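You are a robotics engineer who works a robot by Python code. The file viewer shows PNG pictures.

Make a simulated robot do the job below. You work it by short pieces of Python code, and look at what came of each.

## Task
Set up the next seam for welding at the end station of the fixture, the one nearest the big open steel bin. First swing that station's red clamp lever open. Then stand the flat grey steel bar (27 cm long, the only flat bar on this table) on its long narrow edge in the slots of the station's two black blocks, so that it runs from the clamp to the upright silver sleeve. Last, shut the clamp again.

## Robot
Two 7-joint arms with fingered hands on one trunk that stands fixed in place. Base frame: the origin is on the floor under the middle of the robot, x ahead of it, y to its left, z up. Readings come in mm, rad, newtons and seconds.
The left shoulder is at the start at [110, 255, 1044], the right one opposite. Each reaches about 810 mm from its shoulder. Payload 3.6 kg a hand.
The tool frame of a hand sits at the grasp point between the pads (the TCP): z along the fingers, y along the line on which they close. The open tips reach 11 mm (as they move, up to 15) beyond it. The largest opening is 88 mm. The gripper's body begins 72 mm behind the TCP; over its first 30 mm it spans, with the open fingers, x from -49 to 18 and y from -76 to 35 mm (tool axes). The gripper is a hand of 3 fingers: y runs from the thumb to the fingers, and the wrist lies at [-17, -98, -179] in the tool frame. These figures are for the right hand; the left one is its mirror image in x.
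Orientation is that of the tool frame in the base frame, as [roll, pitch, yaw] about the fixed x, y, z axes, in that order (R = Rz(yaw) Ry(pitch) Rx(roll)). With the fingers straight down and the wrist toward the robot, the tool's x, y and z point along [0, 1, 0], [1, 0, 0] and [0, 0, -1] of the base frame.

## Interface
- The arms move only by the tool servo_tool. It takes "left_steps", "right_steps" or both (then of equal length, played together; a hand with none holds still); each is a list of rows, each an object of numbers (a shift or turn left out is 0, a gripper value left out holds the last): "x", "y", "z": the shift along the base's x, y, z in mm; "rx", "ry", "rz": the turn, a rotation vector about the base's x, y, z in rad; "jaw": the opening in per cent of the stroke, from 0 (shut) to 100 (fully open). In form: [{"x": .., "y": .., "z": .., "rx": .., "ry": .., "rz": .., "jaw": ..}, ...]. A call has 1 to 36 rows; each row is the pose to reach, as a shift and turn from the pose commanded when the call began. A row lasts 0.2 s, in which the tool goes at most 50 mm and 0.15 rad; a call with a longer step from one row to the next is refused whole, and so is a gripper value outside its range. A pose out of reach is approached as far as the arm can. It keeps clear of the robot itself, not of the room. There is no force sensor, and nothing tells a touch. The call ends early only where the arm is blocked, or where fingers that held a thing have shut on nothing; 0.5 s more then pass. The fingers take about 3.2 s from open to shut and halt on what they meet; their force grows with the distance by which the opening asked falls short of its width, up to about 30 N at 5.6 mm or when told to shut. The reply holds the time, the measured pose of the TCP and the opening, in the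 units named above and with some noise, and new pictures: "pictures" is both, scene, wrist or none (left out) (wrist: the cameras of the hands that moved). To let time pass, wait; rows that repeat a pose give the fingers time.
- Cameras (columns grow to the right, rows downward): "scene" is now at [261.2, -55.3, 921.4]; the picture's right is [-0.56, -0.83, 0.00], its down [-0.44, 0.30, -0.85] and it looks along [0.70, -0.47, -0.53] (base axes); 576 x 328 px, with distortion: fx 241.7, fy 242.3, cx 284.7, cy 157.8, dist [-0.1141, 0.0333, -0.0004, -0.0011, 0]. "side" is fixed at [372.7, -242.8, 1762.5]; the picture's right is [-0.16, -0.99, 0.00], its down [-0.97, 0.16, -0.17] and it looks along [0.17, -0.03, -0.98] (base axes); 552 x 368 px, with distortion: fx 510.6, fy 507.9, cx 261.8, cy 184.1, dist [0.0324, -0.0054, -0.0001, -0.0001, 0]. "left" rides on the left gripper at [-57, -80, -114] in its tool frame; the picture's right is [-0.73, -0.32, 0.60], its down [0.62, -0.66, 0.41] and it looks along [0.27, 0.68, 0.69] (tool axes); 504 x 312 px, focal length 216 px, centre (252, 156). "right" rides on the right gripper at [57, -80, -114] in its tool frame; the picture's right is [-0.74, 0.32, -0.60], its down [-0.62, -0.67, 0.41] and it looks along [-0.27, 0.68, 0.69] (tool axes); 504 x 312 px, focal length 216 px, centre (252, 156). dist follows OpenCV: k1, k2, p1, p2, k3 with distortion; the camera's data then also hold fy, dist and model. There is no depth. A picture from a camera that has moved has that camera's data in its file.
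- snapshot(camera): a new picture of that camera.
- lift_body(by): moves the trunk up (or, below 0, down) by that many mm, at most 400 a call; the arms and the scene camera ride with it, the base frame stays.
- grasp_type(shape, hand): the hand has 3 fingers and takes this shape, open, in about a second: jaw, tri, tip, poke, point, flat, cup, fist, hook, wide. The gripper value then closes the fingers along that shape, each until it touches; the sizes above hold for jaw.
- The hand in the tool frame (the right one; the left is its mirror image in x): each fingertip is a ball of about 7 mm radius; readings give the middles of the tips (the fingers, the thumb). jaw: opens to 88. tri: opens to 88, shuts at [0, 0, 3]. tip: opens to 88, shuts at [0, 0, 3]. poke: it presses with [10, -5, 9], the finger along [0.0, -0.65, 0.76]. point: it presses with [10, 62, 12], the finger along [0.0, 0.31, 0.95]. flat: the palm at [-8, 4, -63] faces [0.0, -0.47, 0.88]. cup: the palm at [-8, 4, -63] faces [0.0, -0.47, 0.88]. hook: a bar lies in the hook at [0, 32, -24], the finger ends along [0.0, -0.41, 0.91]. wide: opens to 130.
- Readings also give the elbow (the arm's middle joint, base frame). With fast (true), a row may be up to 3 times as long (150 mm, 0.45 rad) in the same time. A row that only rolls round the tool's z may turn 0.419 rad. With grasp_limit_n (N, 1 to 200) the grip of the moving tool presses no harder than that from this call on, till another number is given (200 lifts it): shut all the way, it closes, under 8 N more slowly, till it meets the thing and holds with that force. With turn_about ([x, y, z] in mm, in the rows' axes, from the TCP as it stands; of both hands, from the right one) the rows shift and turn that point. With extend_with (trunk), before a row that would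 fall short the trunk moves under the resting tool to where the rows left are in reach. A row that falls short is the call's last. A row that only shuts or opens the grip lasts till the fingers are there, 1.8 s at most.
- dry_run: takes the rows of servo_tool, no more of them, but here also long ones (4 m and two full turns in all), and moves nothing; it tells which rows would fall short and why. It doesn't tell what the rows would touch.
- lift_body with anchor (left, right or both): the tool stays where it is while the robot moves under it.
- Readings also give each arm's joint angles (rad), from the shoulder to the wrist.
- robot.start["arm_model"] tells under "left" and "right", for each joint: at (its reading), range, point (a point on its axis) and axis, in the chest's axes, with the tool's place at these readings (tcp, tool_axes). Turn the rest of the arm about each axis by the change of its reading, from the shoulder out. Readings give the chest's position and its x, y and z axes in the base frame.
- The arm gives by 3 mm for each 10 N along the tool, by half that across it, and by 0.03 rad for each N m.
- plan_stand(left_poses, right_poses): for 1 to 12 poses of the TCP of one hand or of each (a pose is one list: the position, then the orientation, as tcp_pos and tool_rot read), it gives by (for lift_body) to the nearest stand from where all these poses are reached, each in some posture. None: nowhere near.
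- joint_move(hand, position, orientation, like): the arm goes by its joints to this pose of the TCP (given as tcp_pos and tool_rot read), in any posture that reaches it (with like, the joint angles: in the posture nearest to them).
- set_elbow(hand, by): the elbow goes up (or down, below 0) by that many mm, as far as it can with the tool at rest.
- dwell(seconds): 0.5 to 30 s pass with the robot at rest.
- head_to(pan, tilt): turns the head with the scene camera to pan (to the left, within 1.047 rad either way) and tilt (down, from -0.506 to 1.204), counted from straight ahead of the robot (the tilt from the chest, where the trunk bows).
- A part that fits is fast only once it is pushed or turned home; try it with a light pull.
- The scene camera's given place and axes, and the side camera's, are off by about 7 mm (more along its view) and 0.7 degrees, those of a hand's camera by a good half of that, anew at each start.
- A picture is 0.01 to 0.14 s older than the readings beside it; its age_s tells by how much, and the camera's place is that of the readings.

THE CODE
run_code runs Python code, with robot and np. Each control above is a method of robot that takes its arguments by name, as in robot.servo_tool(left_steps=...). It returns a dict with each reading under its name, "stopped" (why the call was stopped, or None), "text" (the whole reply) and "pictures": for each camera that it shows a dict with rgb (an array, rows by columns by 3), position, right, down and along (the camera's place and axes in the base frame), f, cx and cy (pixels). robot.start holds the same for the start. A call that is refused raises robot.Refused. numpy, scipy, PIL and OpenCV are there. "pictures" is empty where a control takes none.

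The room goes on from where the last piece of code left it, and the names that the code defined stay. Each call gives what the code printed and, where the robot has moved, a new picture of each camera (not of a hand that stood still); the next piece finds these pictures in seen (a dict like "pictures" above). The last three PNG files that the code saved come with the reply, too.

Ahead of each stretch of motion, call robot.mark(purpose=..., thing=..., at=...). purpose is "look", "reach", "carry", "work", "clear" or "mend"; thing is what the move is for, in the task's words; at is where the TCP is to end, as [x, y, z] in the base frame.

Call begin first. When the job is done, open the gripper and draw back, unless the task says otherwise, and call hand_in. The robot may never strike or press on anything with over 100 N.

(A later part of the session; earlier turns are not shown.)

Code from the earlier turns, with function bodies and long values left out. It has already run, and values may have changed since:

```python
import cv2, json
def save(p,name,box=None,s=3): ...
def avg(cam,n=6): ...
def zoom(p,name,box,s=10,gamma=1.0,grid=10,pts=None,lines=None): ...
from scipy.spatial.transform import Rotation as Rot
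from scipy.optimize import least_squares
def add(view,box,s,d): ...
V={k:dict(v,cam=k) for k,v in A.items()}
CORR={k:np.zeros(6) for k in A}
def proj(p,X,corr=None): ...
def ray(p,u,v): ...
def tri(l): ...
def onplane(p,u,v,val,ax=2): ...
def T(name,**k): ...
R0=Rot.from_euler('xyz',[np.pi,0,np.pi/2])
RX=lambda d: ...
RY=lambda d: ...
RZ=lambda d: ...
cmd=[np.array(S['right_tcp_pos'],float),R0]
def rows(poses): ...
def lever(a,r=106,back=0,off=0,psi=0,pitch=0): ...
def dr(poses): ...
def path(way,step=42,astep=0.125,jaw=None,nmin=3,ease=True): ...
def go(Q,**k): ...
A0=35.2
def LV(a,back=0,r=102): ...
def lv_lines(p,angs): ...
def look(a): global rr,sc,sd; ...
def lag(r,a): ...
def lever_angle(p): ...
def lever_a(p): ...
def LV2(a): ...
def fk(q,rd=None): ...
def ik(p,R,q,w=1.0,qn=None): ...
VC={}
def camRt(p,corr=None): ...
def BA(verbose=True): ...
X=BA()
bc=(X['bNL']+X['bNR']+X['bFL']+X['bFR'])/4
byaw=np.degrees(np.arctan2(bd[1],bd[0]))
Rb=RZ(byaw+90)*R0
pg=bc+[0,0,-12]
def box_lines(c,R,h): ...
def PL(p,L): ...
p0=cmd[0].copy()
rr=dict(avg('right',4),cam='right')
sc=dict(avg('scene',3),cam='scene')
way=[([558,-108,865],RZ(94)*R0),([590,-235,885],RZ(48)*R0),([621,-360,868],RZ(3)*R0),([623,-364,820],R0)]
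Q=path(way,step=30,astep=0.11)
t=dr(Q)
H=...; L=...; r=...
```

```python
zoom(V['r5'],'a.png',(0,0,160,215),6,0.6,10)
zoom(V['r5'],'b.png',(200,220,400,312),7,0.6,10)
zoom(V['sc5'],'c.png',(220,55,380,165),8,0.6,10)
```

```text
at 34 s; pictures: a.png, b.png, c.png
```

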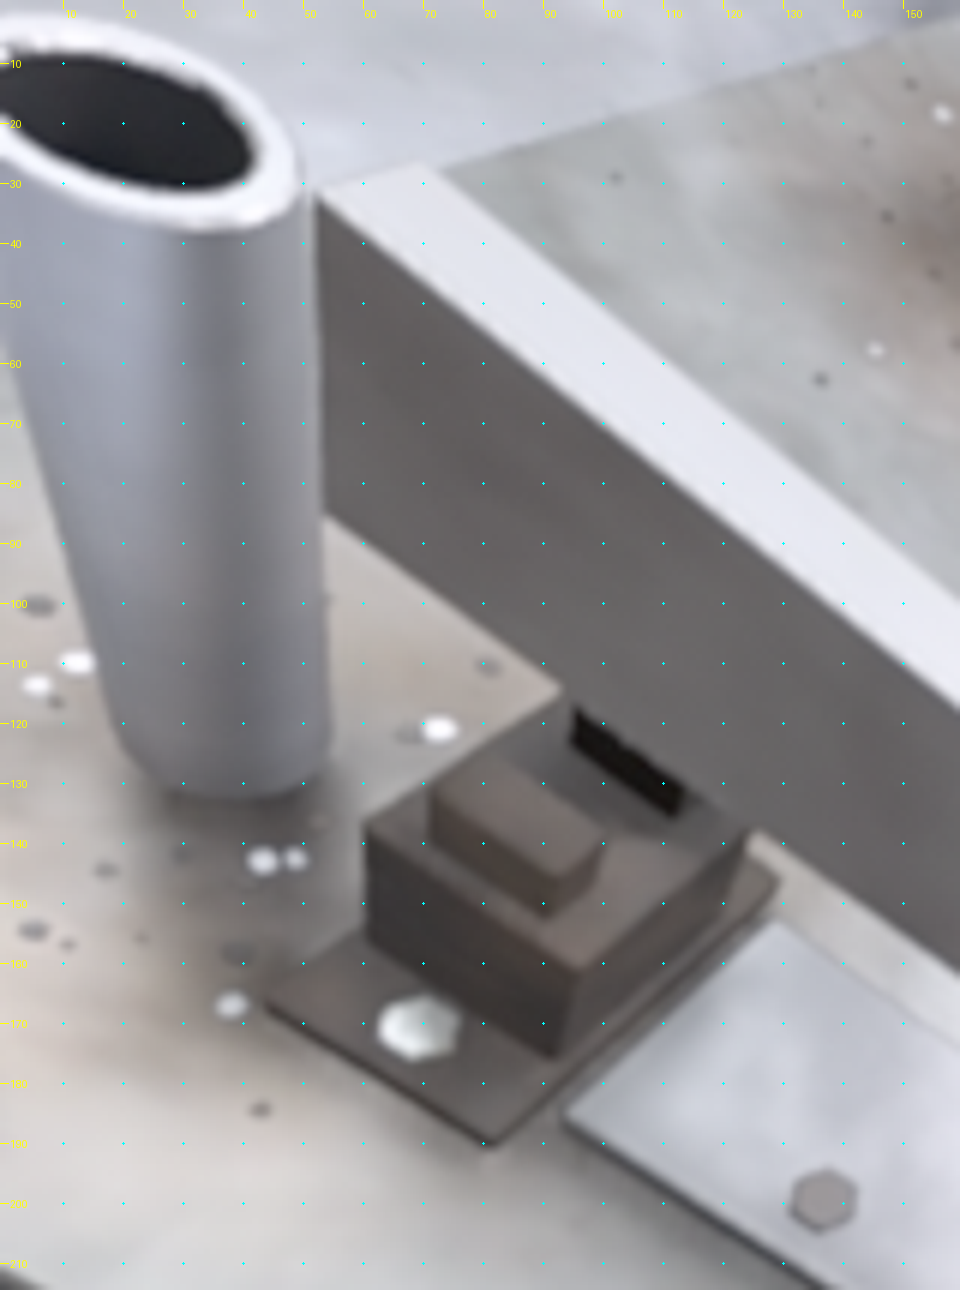

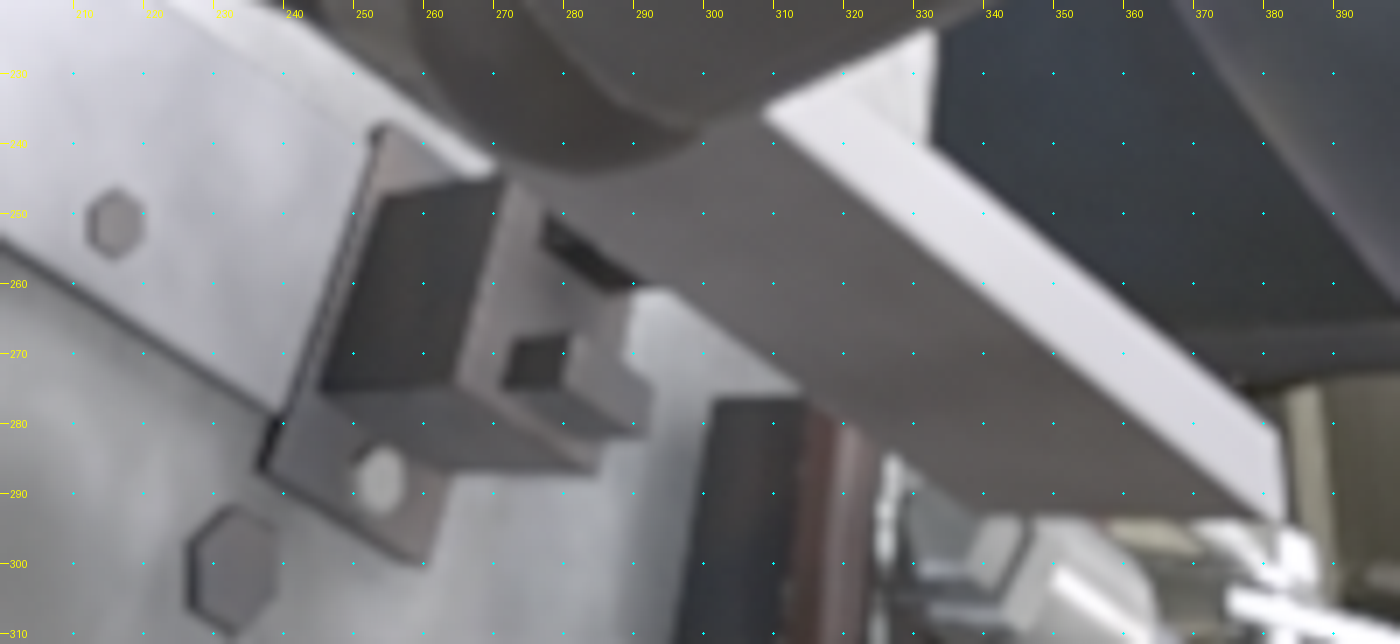

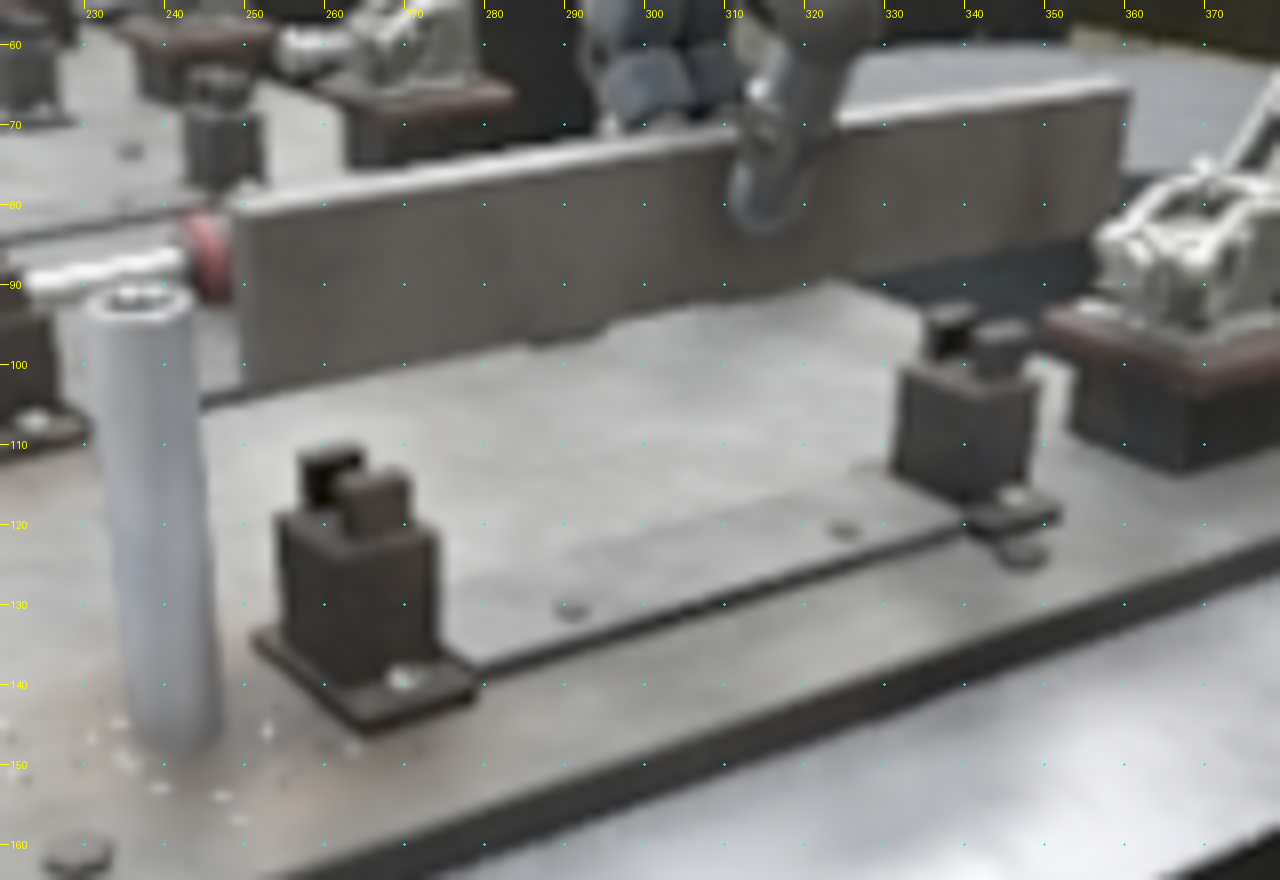

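```python
add('r5',(0,0),6,dict(b1s=(419,1026),s1=(824,1198),c1n=(517,818)))
add('r5',(200,220),7,dict(s2=(117,224),hex2=(235,571),b2s=(381,481),c2n=(608,386)))
add('r5',(0,0),2.6,dict(b1s2=(506,166),s12=(587,227)))
X=BA()
def shift(a,b,box):
    g=lambda p:cv2.GaussianBlur(p['rgb'].mean(2).astype(np.float32),(0,0),0.8)[box[1]:box[3],box[0]:box[2]]
    W=np.eye(2,3,dtype=np.float32); cc,W=cv2.findTransformECC(g(a),g(b),W,cv2.MOTION_TRANSLATION,(3,100,1e-6),None,1); return W[:,2],cc
def reg(p):
    base=V[p['cam']]; box={'scene':(215,125,360,185),'side':(190,165,265,205),'left':(395,150,470,200)}[p['cam']]
    s,cc=shift(base,p,box); q=dict(base); q['rgb']=p['rgb']; q['cx']=base['cx']+s[0]; q['cy']=base['cy']+s[1]; print(p['cam'],s.round(2),round(cc,3)); return q
sc,sd,lf=reg(V['sc5']),reg(V['sd5']),reg(V['l5'])
uv=lambda box,s,X_,Y_:(box[0]+X_/s-.5,box[1]+Y_/s-.5)
zt=(X['c1n'][2]+X['c2n'][2])/2; print('top',zt)
for q in [(430,792),(481,756),(607,840),(555,881)]: print('c1 top',onplane(V['r5'],*uv((0,0),6,*q),zt).round(1))
for q in [(571,741),(677,818)]: print('c1 far foot',onplane(V['r5'],*uv((0,0),6,*q),zt-14).round(1))
for q in [(575,333),(564,385),(644,439),(654,386)]: print('c2 top',onplane(V['r5'],*uv((200,220),7,*q),zt).round(1))
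for q in [(540,241),(610,292)]: print('c2 far foot',onplane(V['r5'],*uv((200,220),7,*q),zt-14).round(1))
from scipy.ndimage import map_coordinates
def edge_pts(p,P0,P1,ts,half=2.5):
    g=p['rgb'].mean(2); out=[]
    for t in ts:
        a,b=proj(p,np.array([P0+(P1-P0)*t,P0+(P1-P0)*(t+.01)])); d=(b-a)/np.linalg.norm(b-a); n=np.array([-d[1],d[0]])
        s=np.arange(-half,half+.01,.1)
        pr=np.mean([map_coordinates(g,[(a+k*d)[1]+s*n[1],(a+k*d)[0]+s*n[0]],order=3,mode='nearest') for k in (-2,-1,0,1,2)],0)
        gr=np.abs(np.gradient(pr)); i=gr.argmax()
        if 2<i<len(s)-3:
            w=np.clip(gr-gr[i]*.5,0,None)*(abs(s-s[i])<1.3); out.append((t,a+n*(w@s)/w.sum()))
    return out
# bar frame: origin centre; axes = base axes (x thick, y long, z high)
def corner(z,s): return z[:3]+Rot.from_rotvec(z[3:6]).apply(np.array(s)*z[6:9])
def fitbar(z0,spec,fixdims=False):
    z=z0.copy()
    for it in range(2):
        E=[(p,s0,s1,edge_pts(p,corner(z,s0),corner(z,s1),ts,h)) for p,s0,s1,ts,h in spec]
        def f(z,split=False):
            r=[]
            for p,s0,s1,e in E:
                P0,P1=corner(z,s0),corner(z,s1); rr_=[]
                for t,q in e:
                    a,b=proj(p,np.array([P0+(P1-P0)*t,P0+(P1-P0)*(t+.01)])); d=(b-a)/np.linalg.norm(b-a)
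                    rr_.append((q-a)@[-d[1],d[0]])
                r.append(np.array(rr_))
            if split: return r
            return np.r_[np.concatenate(r)/.3,(z[6:]-z0[6:])/(0.02 if fixdims else 1),(z[3:6]-z0[3:6])/.1,(z[:3]-z0[:3])/10]
        z=least_squares(f,z,loss='soft_l1',x_scale='jac').x
    print([(E[i][0]['cam'],len(e),round(e.mean(),2) if len(e) else None) for i,e in enumerate(f(z,True))])
    print('centre',z[:3].round(2),'rot deg',np.degrees(z[3:6]).round(2),'dims',(2*z[6:]).round(2))
    for y in (-255.5,-454): print(' bottom at',corner(z,(0,(y-z[1])/z[7],-1)).round(2))
    return z
ls=np.linspace
def SPEC(rr,sd,lf,sc):
    TN=((-1,1,1),(-1,-1,1)); TF=((1,1,1),(1,-1,1)); BN=((-1,1,-1),(-1,-1,-1))
    return [(rr,*TN,np.r_[ls(.03,.3,5),ls(.72,.95,4)],3.5),(rr,*TF,np.r_[ls(.03,.2,4),ls(.8,.95,4)],3.5),(rr,*BN,np.r_[.03,.07,.1,.27,.33,.4,.78,.82],3.5),
     (rr,(-1,1,1),(-1,1,-1),ls(.2,.8,4),3),(rr,(-1,-1,1),(1,-1,1),[.3,.5,.7],3),
     (sd,*TN,np.r_[ls(.03,.3,5),ls(.8,.97,5)],1.8),(sd,*TF,np.r_[ls(.03,.3,5),ls(.8,.95,5)],1.8),(sd,*BN,np.r_[ls(.2,.42,4),ls(.88,.95,2)],1.8),(sd,(-1,1,1),(1,1,1),[.5],1.8),
     (lf,*TN,ls(.03,.4,5),1.8),(lf,*BN,ls(.18,.45,5),1.8),
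     (sc,*BN,np.r_[ls(.04,.2,3),ls(.4,.5,3),ls(.7,.9,3)],1.8),(sc,(-1,-1,1),(-1,-1,-1),[.2,.4],1.8)]
z0=np.r_[np.array(r['right_tcp_pos'])+[-1,0,-7.3],0,0,0,5,134.7,19.5]
zb=fitbar(z0,SPEC(V['r5'],sd,lf,sc))
```

```text
cost 44.39357010349962 304
scene [ 3.1 -6.7 -6.2] [ 0.54 -0.09 -0.09]
side [2.8 2.4 3. ] [ 0.3  -0.3  -0.17]
right [ 0.7  1.9 -1.1] [ 0.08 -0.08 -0.01]
left [-0.1 -4.8  2.1] [ 0.19  0.05 -0.08]
r1 [ 0.2 -0.3 -0.4] [ 0.01 -0.01 -0.09]
r3 [-0.2  0.4  0.6] [-0.06 -0.05  0.07]
right [ 0.5 -0.1 -0.7] [0.08 0.03 0.02]
r5 [-0.4  0.3  0.4] [ 0.02 -0.01 -0.  ]
{'b1s': [600.8, -255.6, 726.6], 'b1s2': [809.7, -247.2, 726.8], 'b2s': [600.6, -454.1, 726.7], 'b2s2': [809.8, -445.0, 726.6], 'bFL': [684.6, -50.5, 740.0], 'bFR': [686.2, -59.5, 740.0], 'bNL': [423.5, -118.4, 740.0], 'bNR': [426.3, -128.2, 739.9], 'bNRb': [425.9, -128.1, 701.1], 'c1f': [632.3, -256.2, 770.4], 'c1n': [612.2, -255.8, 770.2], 'c2f': [632.2, -453.6, 771.0], 'c2n': [612.1, -453.1, 771.3], 'hex1': [582.3, -166.5, 720.1], 'hex2': [582.7, -439.7, 720.0], 'pc': [558.1, -143.1, 714.6], 'pr': [558.6, -577.5, 714.6], 's1': [610.7, -308.9, 725.9], 's12': [820.1, -300.4, 725.8], 's2': [610.9, -399.1, 725.8], 's22': [819.9, -390.5, 725.9], 'sl1': [622.2, -208.0, 816.3], 'sl2': [831.9, -199.6, 816.2], 'spA': [650.0, -174.7, 717.2], 'spB': [601.4, -193.3, 717.4], 'spC': [589.6, -202.6, 718.0], 'spD': [579.9, -202.0, 717.1], 'tc': [470.7, -582.2, 701.2]}
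scene [0.59 0.17] 0.949
side [ 0.31 -0.11] 0.978
left [ 0.14 -0.53] 0.929
top 770.7749547853988
c1 top [ 608.7 -248.7  770.8]
c1 top [ 615.5 -248.5  770.8]
c1 top [ 615.9 -263.8  770.8]
c1 top [ 608.4 -263.8  770.8]
c1 far foot [ 630.6 -247.8  756.8]
c1 far foot [ 630.5 -263.   756.8]
c2 top [ 615.7 -446.3  770.8]
c2 top [ 609.1 -446.4  770.8]
c2 top [ 609.3 -461.4  770.8]
c2 top [ 616.  -461.4  770.8]
c2 far foot [ 630.6 -448.   756.8]
c2 far foot [ 630.5 -462.7  756.8]
[('right', 9, np.float64(0.04)), ('right', 8, np.float64(-0.23)), ('right', 8, np.float64(-0.16)), ('right', 4, np.float64(0.0)), ('right', 3, np.float64(-0.07)), ('side', 10, np.float64(0.0)), ('side', 10, np.float64(0.16)), ('side', 6, np.float64(0.3)), ('side', 1, np.float64(-0.57)), ('left', 5, np.float64(0.17)), ('left', 5, np.float64(0.09)), ('scene', 9, np.float64(0.17)), ('scene', 2, np.float64(-0.15))]
centre [ 620.23 -364.71  814.09] rot deg [ 0.11 -0.51  0.08] dims [  9.51 266.58  40.14]
 bottom at [ 620.26 -255.46  794.23]
 bottom at [ 620.53 -453.96  793.85]
at 34 s; pictures: none, as the robot has not moved
```

```python
p0=cmd[0].copy(); d=np.array([2.0,6.5,-19])
r=go([(p0+d*[.7,.7,.4],R0,None),(p0+d*[1,1,.8],R0,None),(p0+d,R0,None)])
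def views(n=5):
    return dict(avg('right',n),cam='right'),reg(dict(avg('side',n),cam='side')),reg(dict(avg('left',n),cam='left')),reg(dict(avg('scene',n),cam='scene'))
def track(p,ref,names,key):
    # refine the hand view's pose from landmarks matched to a reference view
    g=lambda q:q['rgb'].mean(2).astype(np.float32); G0,G1=g(ref),g(p); O=[]
    for n in names:
        a=proj(ref,X[n])[0]; b=proj(p,X[n])[0]
        t=cv2.resize(cv2.getRectSubPix(G0,(19,19),tuple(map(float,a))),None,fx=5,fy=5,interpolation=cv2.INTER_CUBIC); s=cv2.resize(cv2.getRectSubPix(G1,(31,31),tuple(map(float,b))),None,fx=5,fy=5,interpolation=cv2.INTER_CUBIC)
        m=cv2.matchTemplate(s,t,cv2.TM_CCOEFF_NORMED); _,mx,_,loc=cv2.minMaxLoc(m)
        if mx>.7: O.append((n,b+(np.array(loc)-30)/5))
    f=lambda c:np.r_[np.concatenate([(proj(p,X[n],CORR['right']+c)[0]-q)/.4 for n,q in O]),c/np.array([1,1,1,.002,.002,.002])]
    s=least_squares(f,np.zeros(6),x_scale='jac'); VC[key]=s.x; p['id']=key; print(key,[n for n,_ in O],s.x.round(3),(s.fun[:-6]*.4).round(1))
rr,sd,lf,sc=views(); V['r6']=rr
track(rr,V['r5'],['b1s','s1','s2','b2s','hex2','b1s2','s12'],'r6')
z0=zb.copy(); z0[:3]+=d
zb2=fitbar(z0,SPEC(rr,sd,lf,sc),True)
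L=box_lines(zb2[:3],Rot.from_rotvec(zb2[3:6]),zb2[6:])
zoom(rr,'a.png',(0,0,504,312),2.6,0.7,20,lines=PL(rr,L))
zoom(sc,'b.png',(220,55,380,165),8,0.6,10)
```

```text
rows 3 t 35.3 stopped None tcp [ 626.  -358.4  801.2] err [ 1.  -0.9  0.2] rot err deg [0.17 0.03 0.36] w 5.1 tips [[10.3, 8.2, 2.5], [-10.0, 7.1, 3.8], [0.7, -11.9, 0.9]]
side [ 0.23 -0.12] 0.984
left [ 0.34 -0.58] 0.93
scene [0.64 0.05] 0.954
r6 ['b1s', 's1', 's2', 'b2s', 'hex2', 'b1s2', 's12'] [ 0.444  0.142 -0.549  0.     0.    -0.   ] [-0.  -0.   0.2  0.1 -0.  -0.2 -0.3 -0.2  0.3  0.5 -0.  -0.1 -0.1 -0.1]
[('right', 9, np.float64(-0.02)), ('right', 8, np.float64(-0.22)), ('right', 7, np.float64(-0.29)), ('right', 4, np.float64(-0.03)), ('right', 3, np.float64(-0.04)), ('side', 10, np.float64(0.03)), ('side', 10, np.float64(0.13)), ('side', 6, np.float64(0.24)), ('side', 1, np.float64(-0.66)), ('left', 5, np.float64(0.24)), ('left', 5, np.float64(0.12)), ('scene', 8, np.float64(0.19)), ('scene', 1, np.float64(-1.37))]
centre [ 622.59 -357.77  796.27] rot deg [ 0.12 -0.34  0.06] dims [  9.5  266.58  40.14]
 bottom at [ 622.6  -255.46  776.41]
 bottom at [ 622.81 -453.96  776.  ]
at 35 s; pictures: scene, right, side, a.png, b.png
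```

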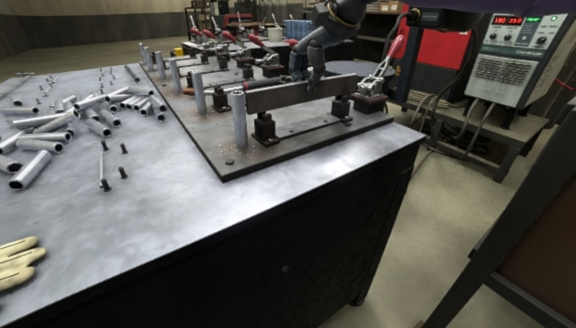

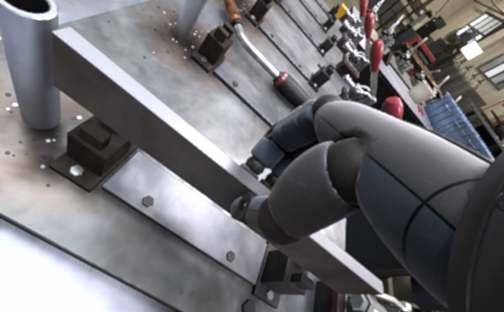

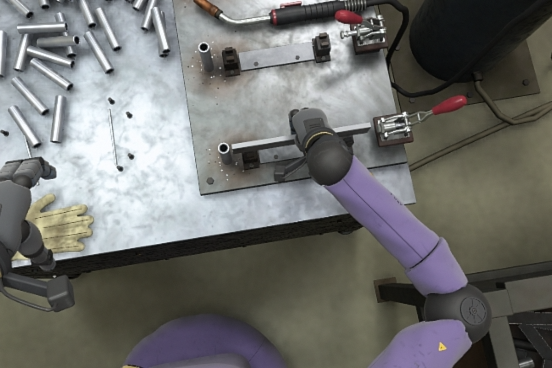

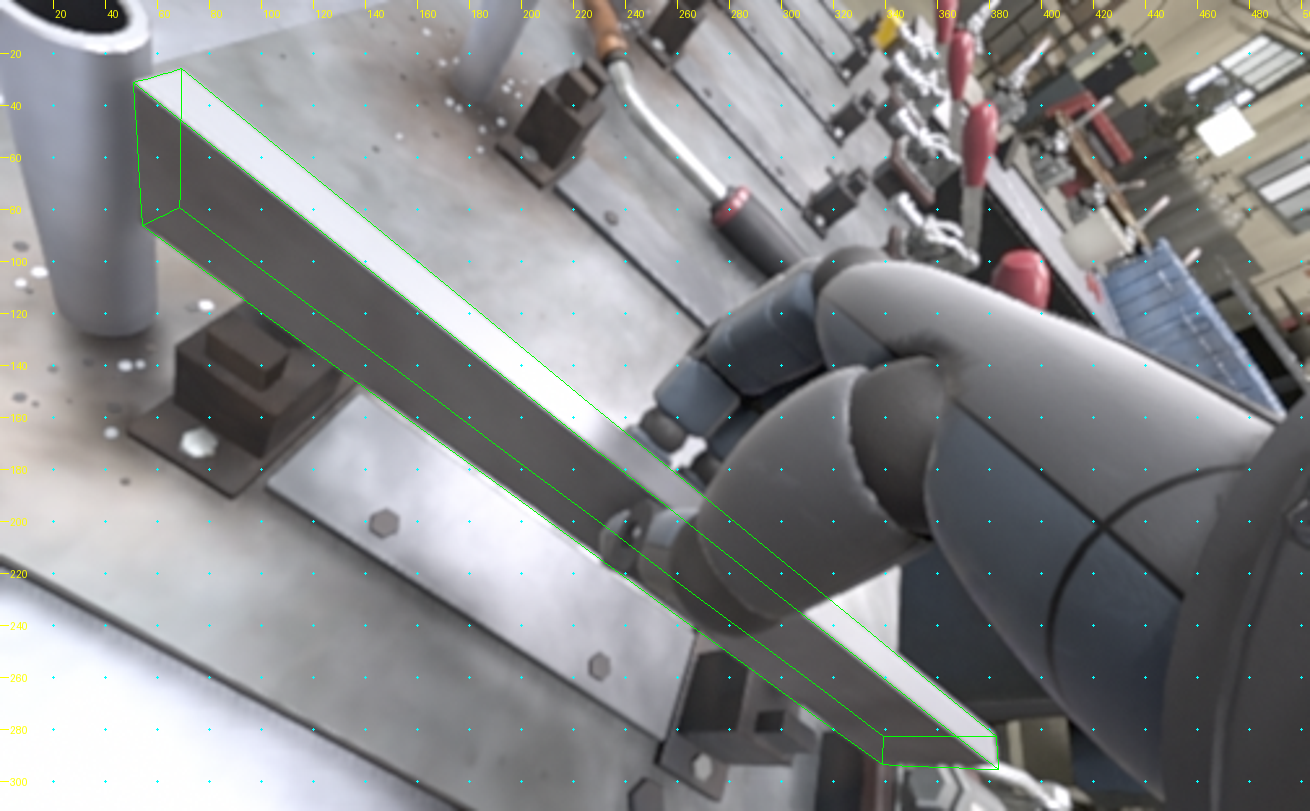

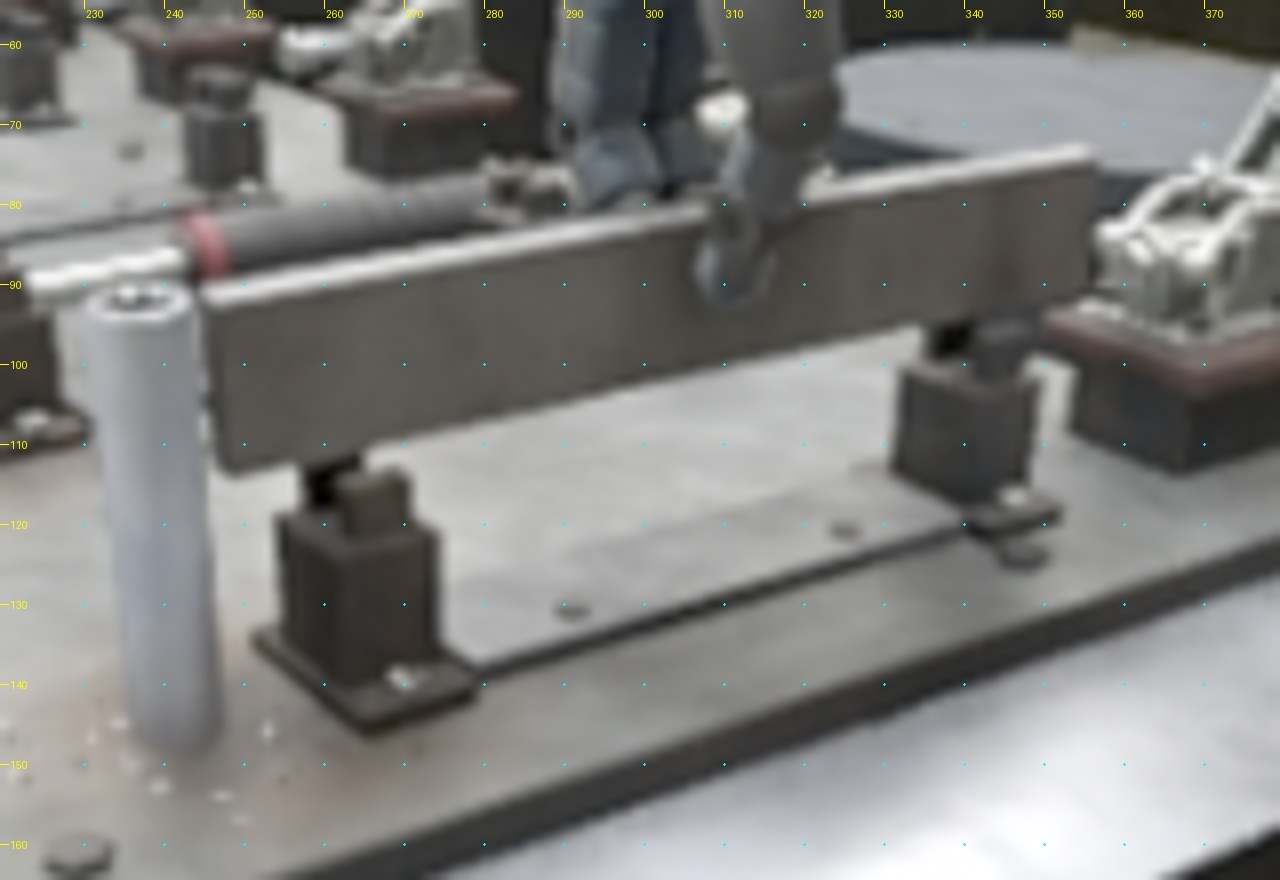

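```python
p0=cmd[0].copy(); d=np.array([-0.3,0.5,-19.5])
r=go([(p0+d*[1,1,f],R0,None) for f in (.2,.4,.62,.84,1)])
rr,sd,lf,sc=views(); V['r7']=rr
track(rr,V['r6'],['b1s','s1','s2','b2s','b1s2','s12'],'r7')
z0=zb2.copy(); z0[:3]+=d
zb3=fitbar(z0,SPEC(rr,sd,lf,sc),True)
L=box_lines(zb3[:3],Rot.from_rotvec(zb3[3:6]),zb3[6:])
zoom(rr,'a.png',(0,0,504,312),2.6,0.6,20)
zoom(sc,'b.png',(220,55,380,165),8,0.6,10)
```

```text
rows 5 t 36.6 stopped None tcp [ 624.8 -357.6  784.8] err [ 0.1 -0.6  3.3] rot err deg [ 0.17 -0.09  0.36] w 5.1 tips [[10.3, 8.2, 2.5], [-10.0, 7.1, 3.8], [0.7, -11.9, 0.9]]
side [ 0.11 -0.02] 0.989
left [ 0.24 -0.39] 0.942
scene [0.62 0.13] 0.959
r7 ['b1s', 's1', 's2', 'b2s', 'b1s2', 's12'] [-0.482 -0.188  0.123  0.001 -0.001 -0.001] [ 0.   0.3  0.1 -0.3 -0.  -0.2 -0.   0.1 -0.2 -0.1 -0.   0.1]
[('right', 9, np.float64(0.07)), ('right', 8, np.float64(0.01)), ('right', 7, np.float64(-0.14)), ('right', 4, np.float64(0.0)), ('right', 2, np.float64(0.37)), ('side', 10, np.float64(-0.18)), ('side', 10, np.float64(-0.07)), ('side', 6, np.float64(0.1)), ('side', 1, np.float64(-0.3)), ('left', 5, np.float64(0.05)), ('left', 5, np.float64(-0.02)), ('scene', 8, np.float64(0.38)), ('scene', 1, np.float64(-1.02))]
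centre [ 622.41 -356.64  779.62] rot deg [-0.37 -1.08 -0.29] dims [  9.5  266.59  40.15]
 bottom at [ 623.31 -255.64  758.9 ]
 bottom at [ 622.3  -454.13  760.18]
at 37 s; pictures: scene, right, side, a.png, b.png
```

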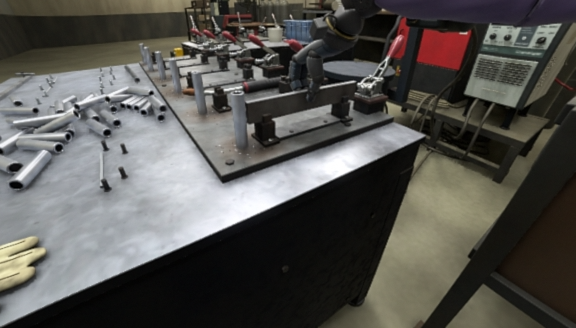

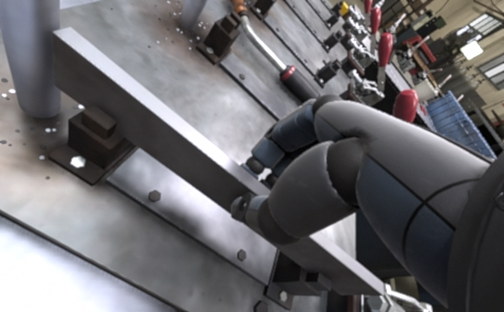

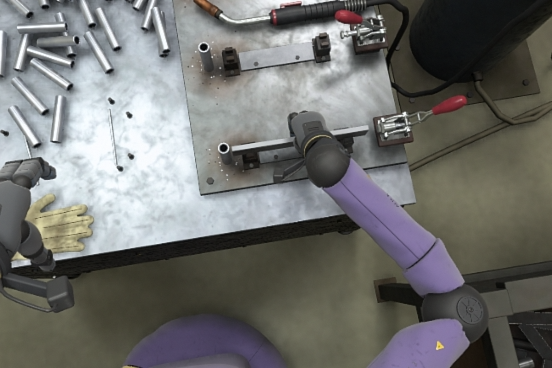

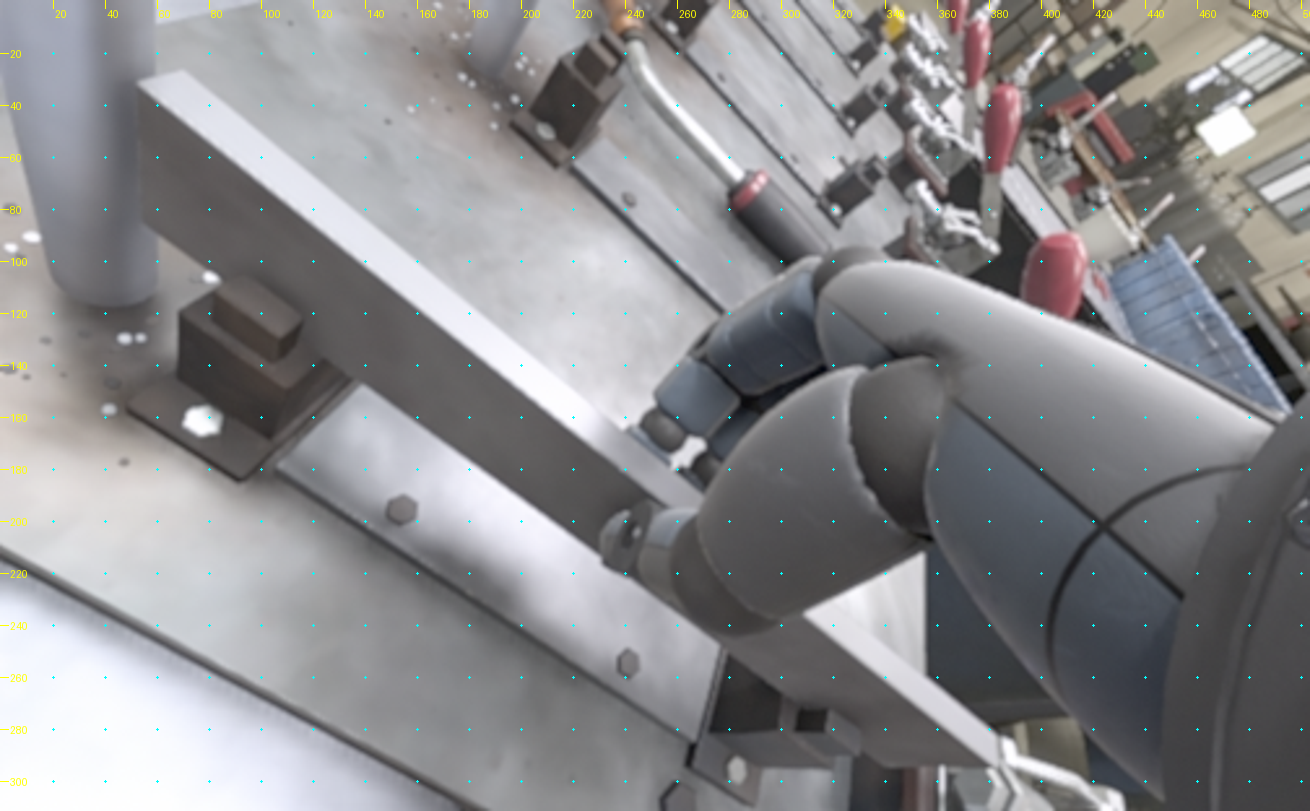

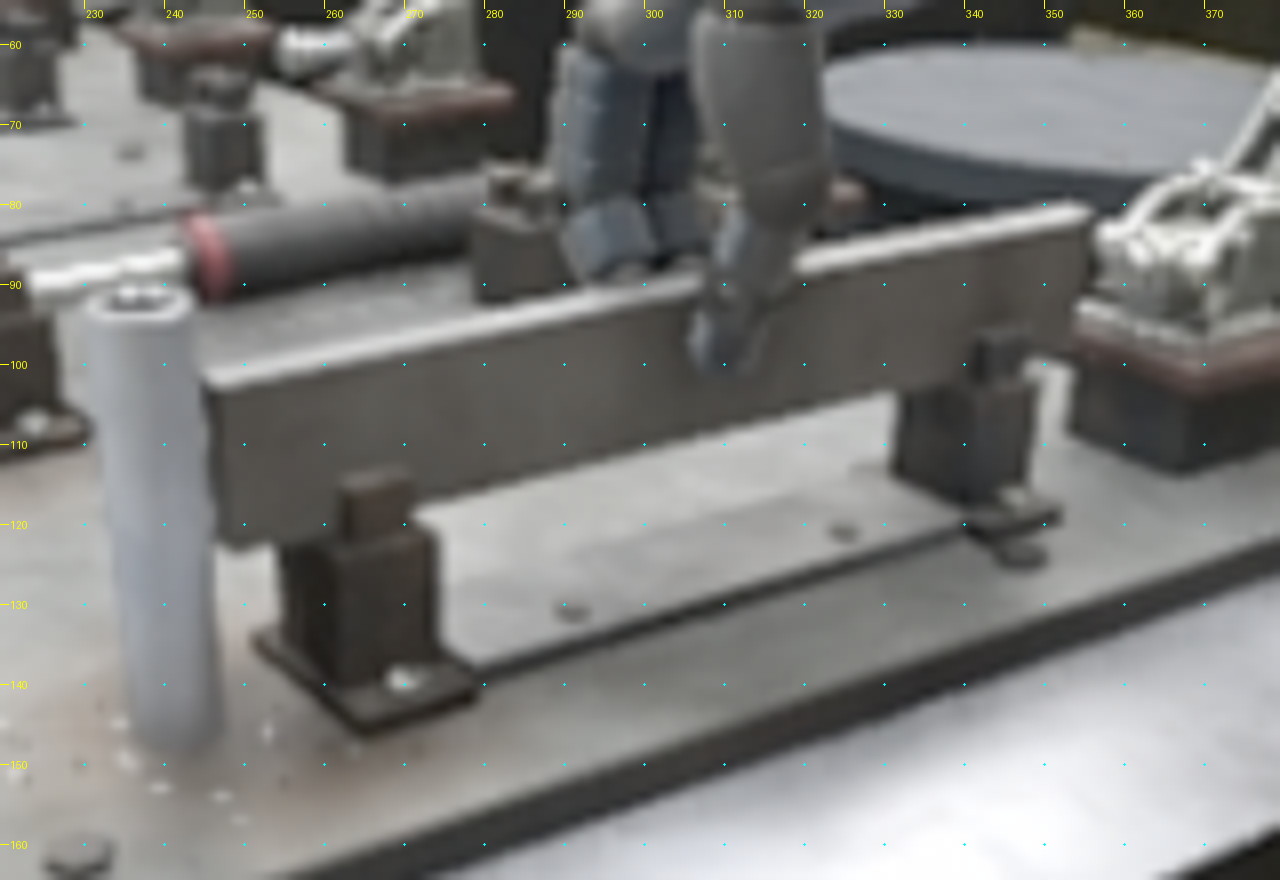

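```python
PIV=np.array([622.3,-569.7,793.0])
def handle_pts(a):
    d=np.array([0,np.cos(np.radians(a)),np.sin(np.radians(a))]); return np.array([PIV+d*k for k in (0,58,102,125)])
zoom(sd,'a.png',(360,80,480,150),10,0.9,10,pts=proj(sd,handle_pts(127)))
zoom(sc,'b.png',(345,20,425,105),10,0.7,10,pts=proj(sc,handle_pts(127)))
def LV(a,back=0,r=102): return lever(a,r=r,back=back,off=-8+(a-A0)*0.22,pitch=20)
p0=cmd[0].copy()
way=[(p0+[0,-3,45],R0),([612,-470,915],RX(8)*RY(-10)*R0),([608,-610,935],LV(118)[1]),LV(127,42)]
Q=path(way,jaw=58); print(len(Q),dr(Q+[LV(127)]+[LV(a) for a in range(115,30,-12)]+[LV(35,60)]))
```

```text
11 every row is in reach
at 37 s; pictures: scene, side, a.png, b.png
```

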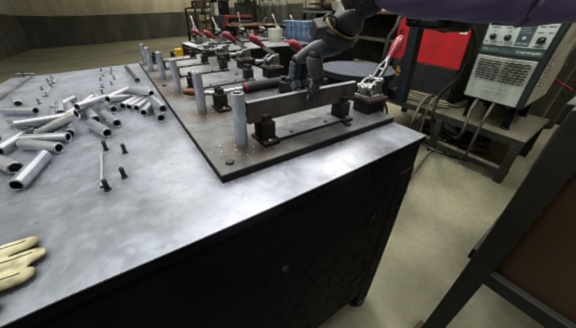

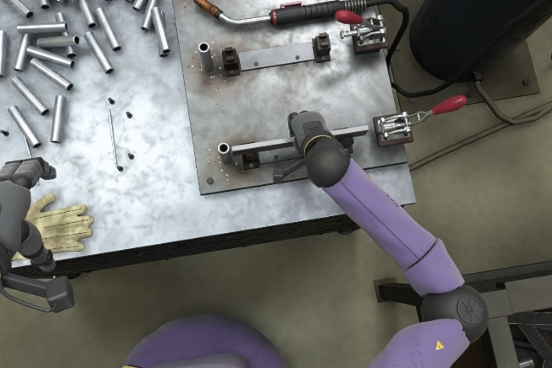

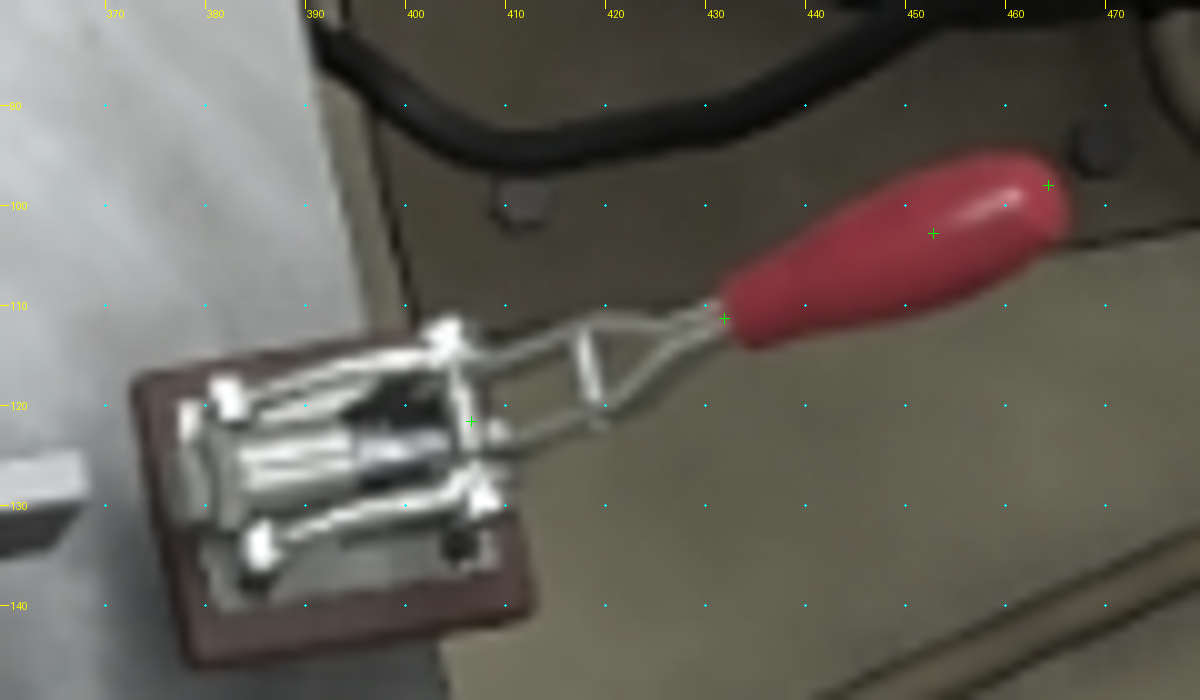

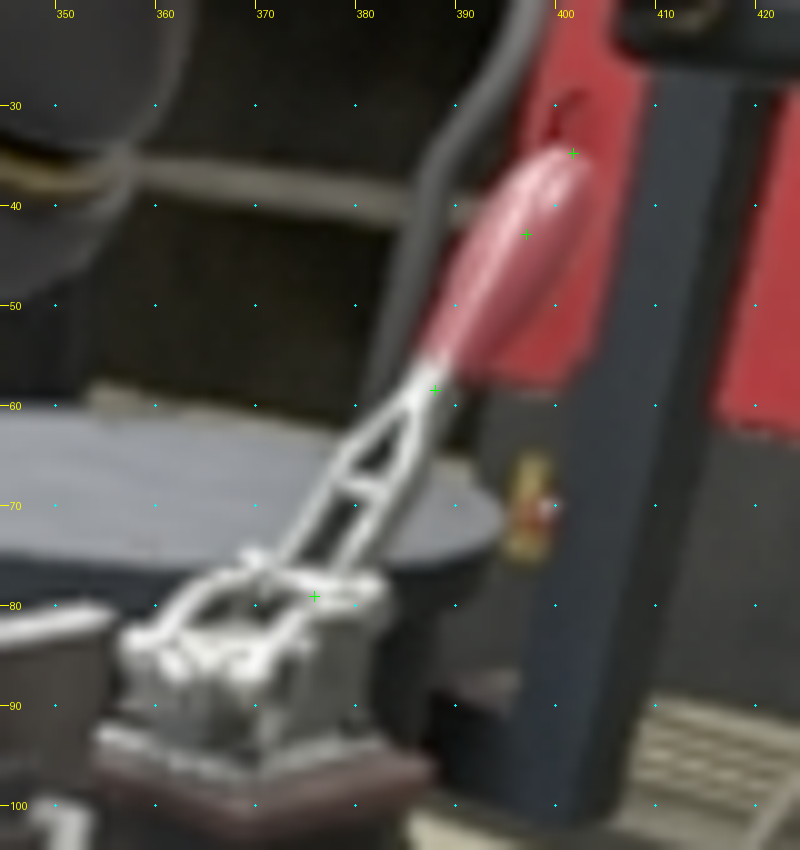

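```python
robot.mark(purpose='clear',thing='flat grey steel bar',at=(p0+[0,-3,45]).tolist())
r=go([(p0+[0,0,1.5],R0,40),(p0+[0,0,1.5],R0,40)])
if r['right_gripper_width']>25:
    robot.mark(purpose='reach',thing='red clamp lever',at=LV(127)[0].tolist())
    Q=path(way,jaw=58); r=go(Q); print(r['right_joint angles'],r['right_elbow'])
    rr=dict(avg('right',3),cam='right')
    zoom(rr,'a.png',(0,0,504,312),2.6,0.6,20,pts=proj(rr,handle_pts(127)))
```

```text
rows 2 t 38.0 stopped None tcp [ 625.8 -357.8  783. ] err [ 1.1 -0.8  0. ] rot err deg [0.17 0.03 0.36] w 34.3 tips [[10.4, 25.6, 3.2], [-10.0, 24.9, 2.9], [-0.3, -26.1, 2.9]]
rows 11 t 41.3 stopped None tcp [ 606.5 -650.2  912. ] err [-0.4 -1.4 -0.8] rot err deg [ 0.01  0.08 -0.18] w 50.7 tips [[9.8, 32.8, 3.5], [-9.9, 33.4, 3.1], [0.3, -33.5, 2.2]]
[1.339, 1.279, -0.853, 0.801, 2.142, -0.981, -0.534] [216.8, -547.6, 1014.5]
at 41 s; pictures: scene, right, side, a.png
```

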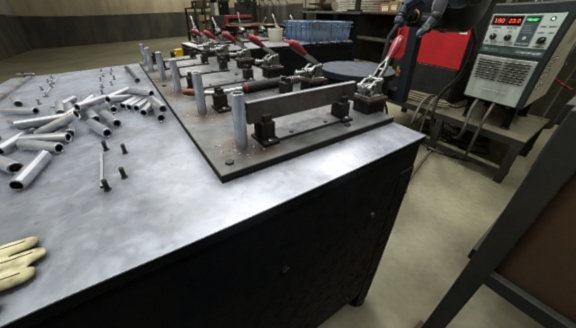

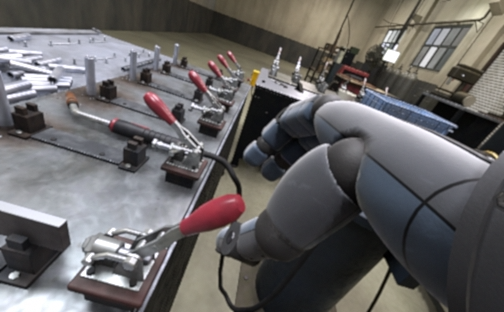

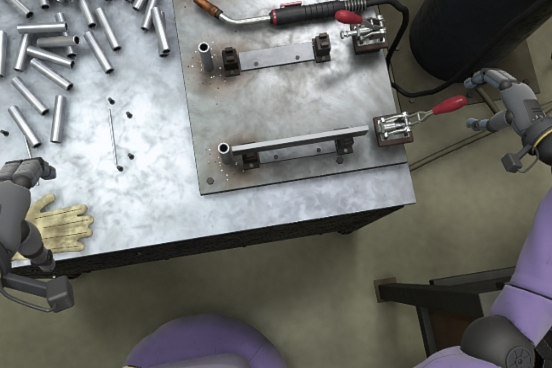

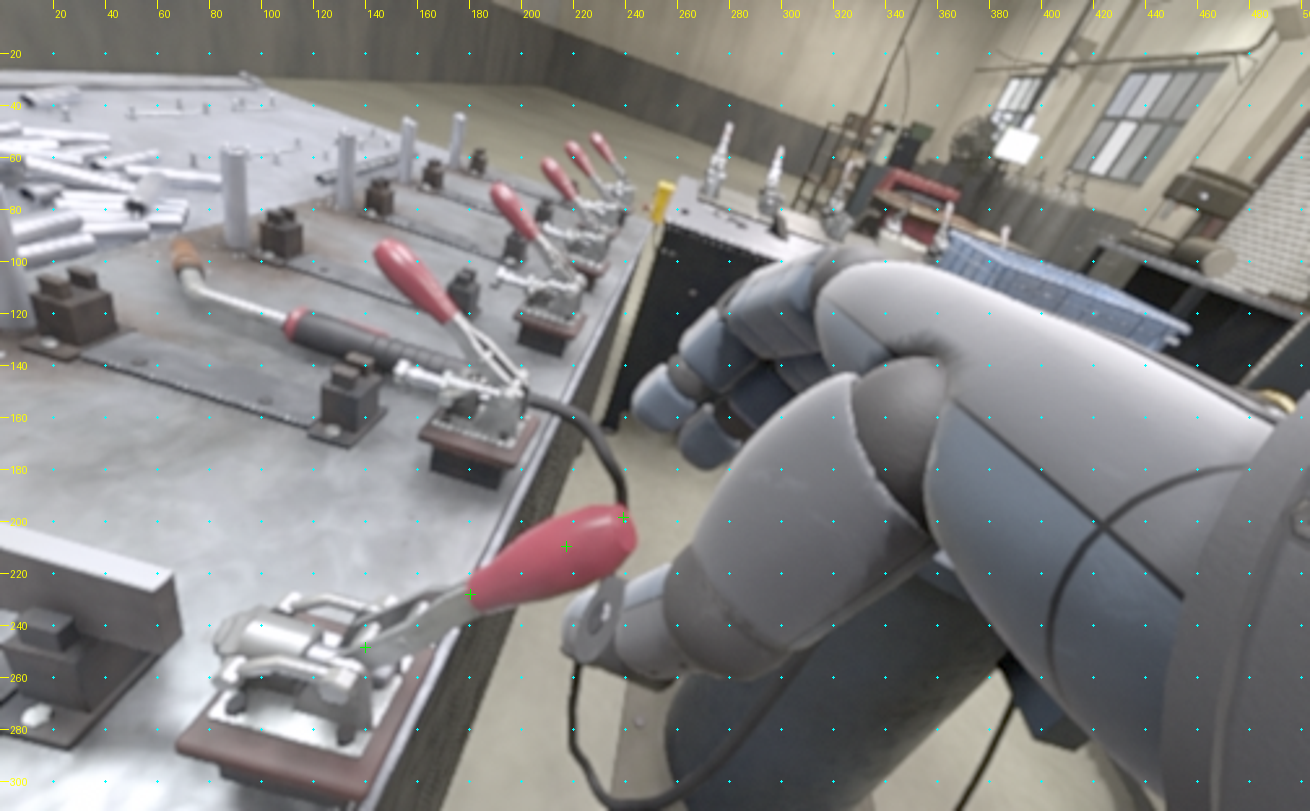

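```python
Q=path([LV(127)],step=20,jaw=48)+[(*LV(127),0)]
r=go(Q,grasp_limit_n=26); print(lag(r,127))
if 11<r['right_gripper_width']<20:
    robot.mark(purpose='work',thing='red clamp lever (shut)',at=LV(A0)[0].tolist())
    Q=[(*LV(a),None) for a in [124,119,112,104,96,88,80,73,66,60,55,51,48]]
    t=dr(Q); print(t)
    if 'every' in t:
        r=go(Q); print(lag(r,48)); look(48)
```

```text
rows 4 t 45.1 stopped None tcp [ 621.8 -632.3  875.5] err [ 0.5 -0.  -1.5] rot err deg [0.   0.39 0.36] w 15.7 tips [[9.7, 14.8, 3.0], [-9.8, 14.8, 3.1], [1.5, -16.5, 1.8]]
(np.float64(-0.10153427677300897), np.float64(100.89641117605738))
every row is in reach
rows 13 t 48.2 stopped None tcp [ 621.9 -501.1  873.4] err [ 0.6 -1.3  2.3] rot err deg [-0.2  -0.25  0.09] w 15.1 tips [[9.9, 13.7, 3.4], [-9.6, 13.5, 2.4], [0.3, -16.2, 2.0]]
(np.float64(-1.3105109692115917), np.float64(102.95959251541963))
at 48 s; pictures: scene, right, side, a.png, b.png
```

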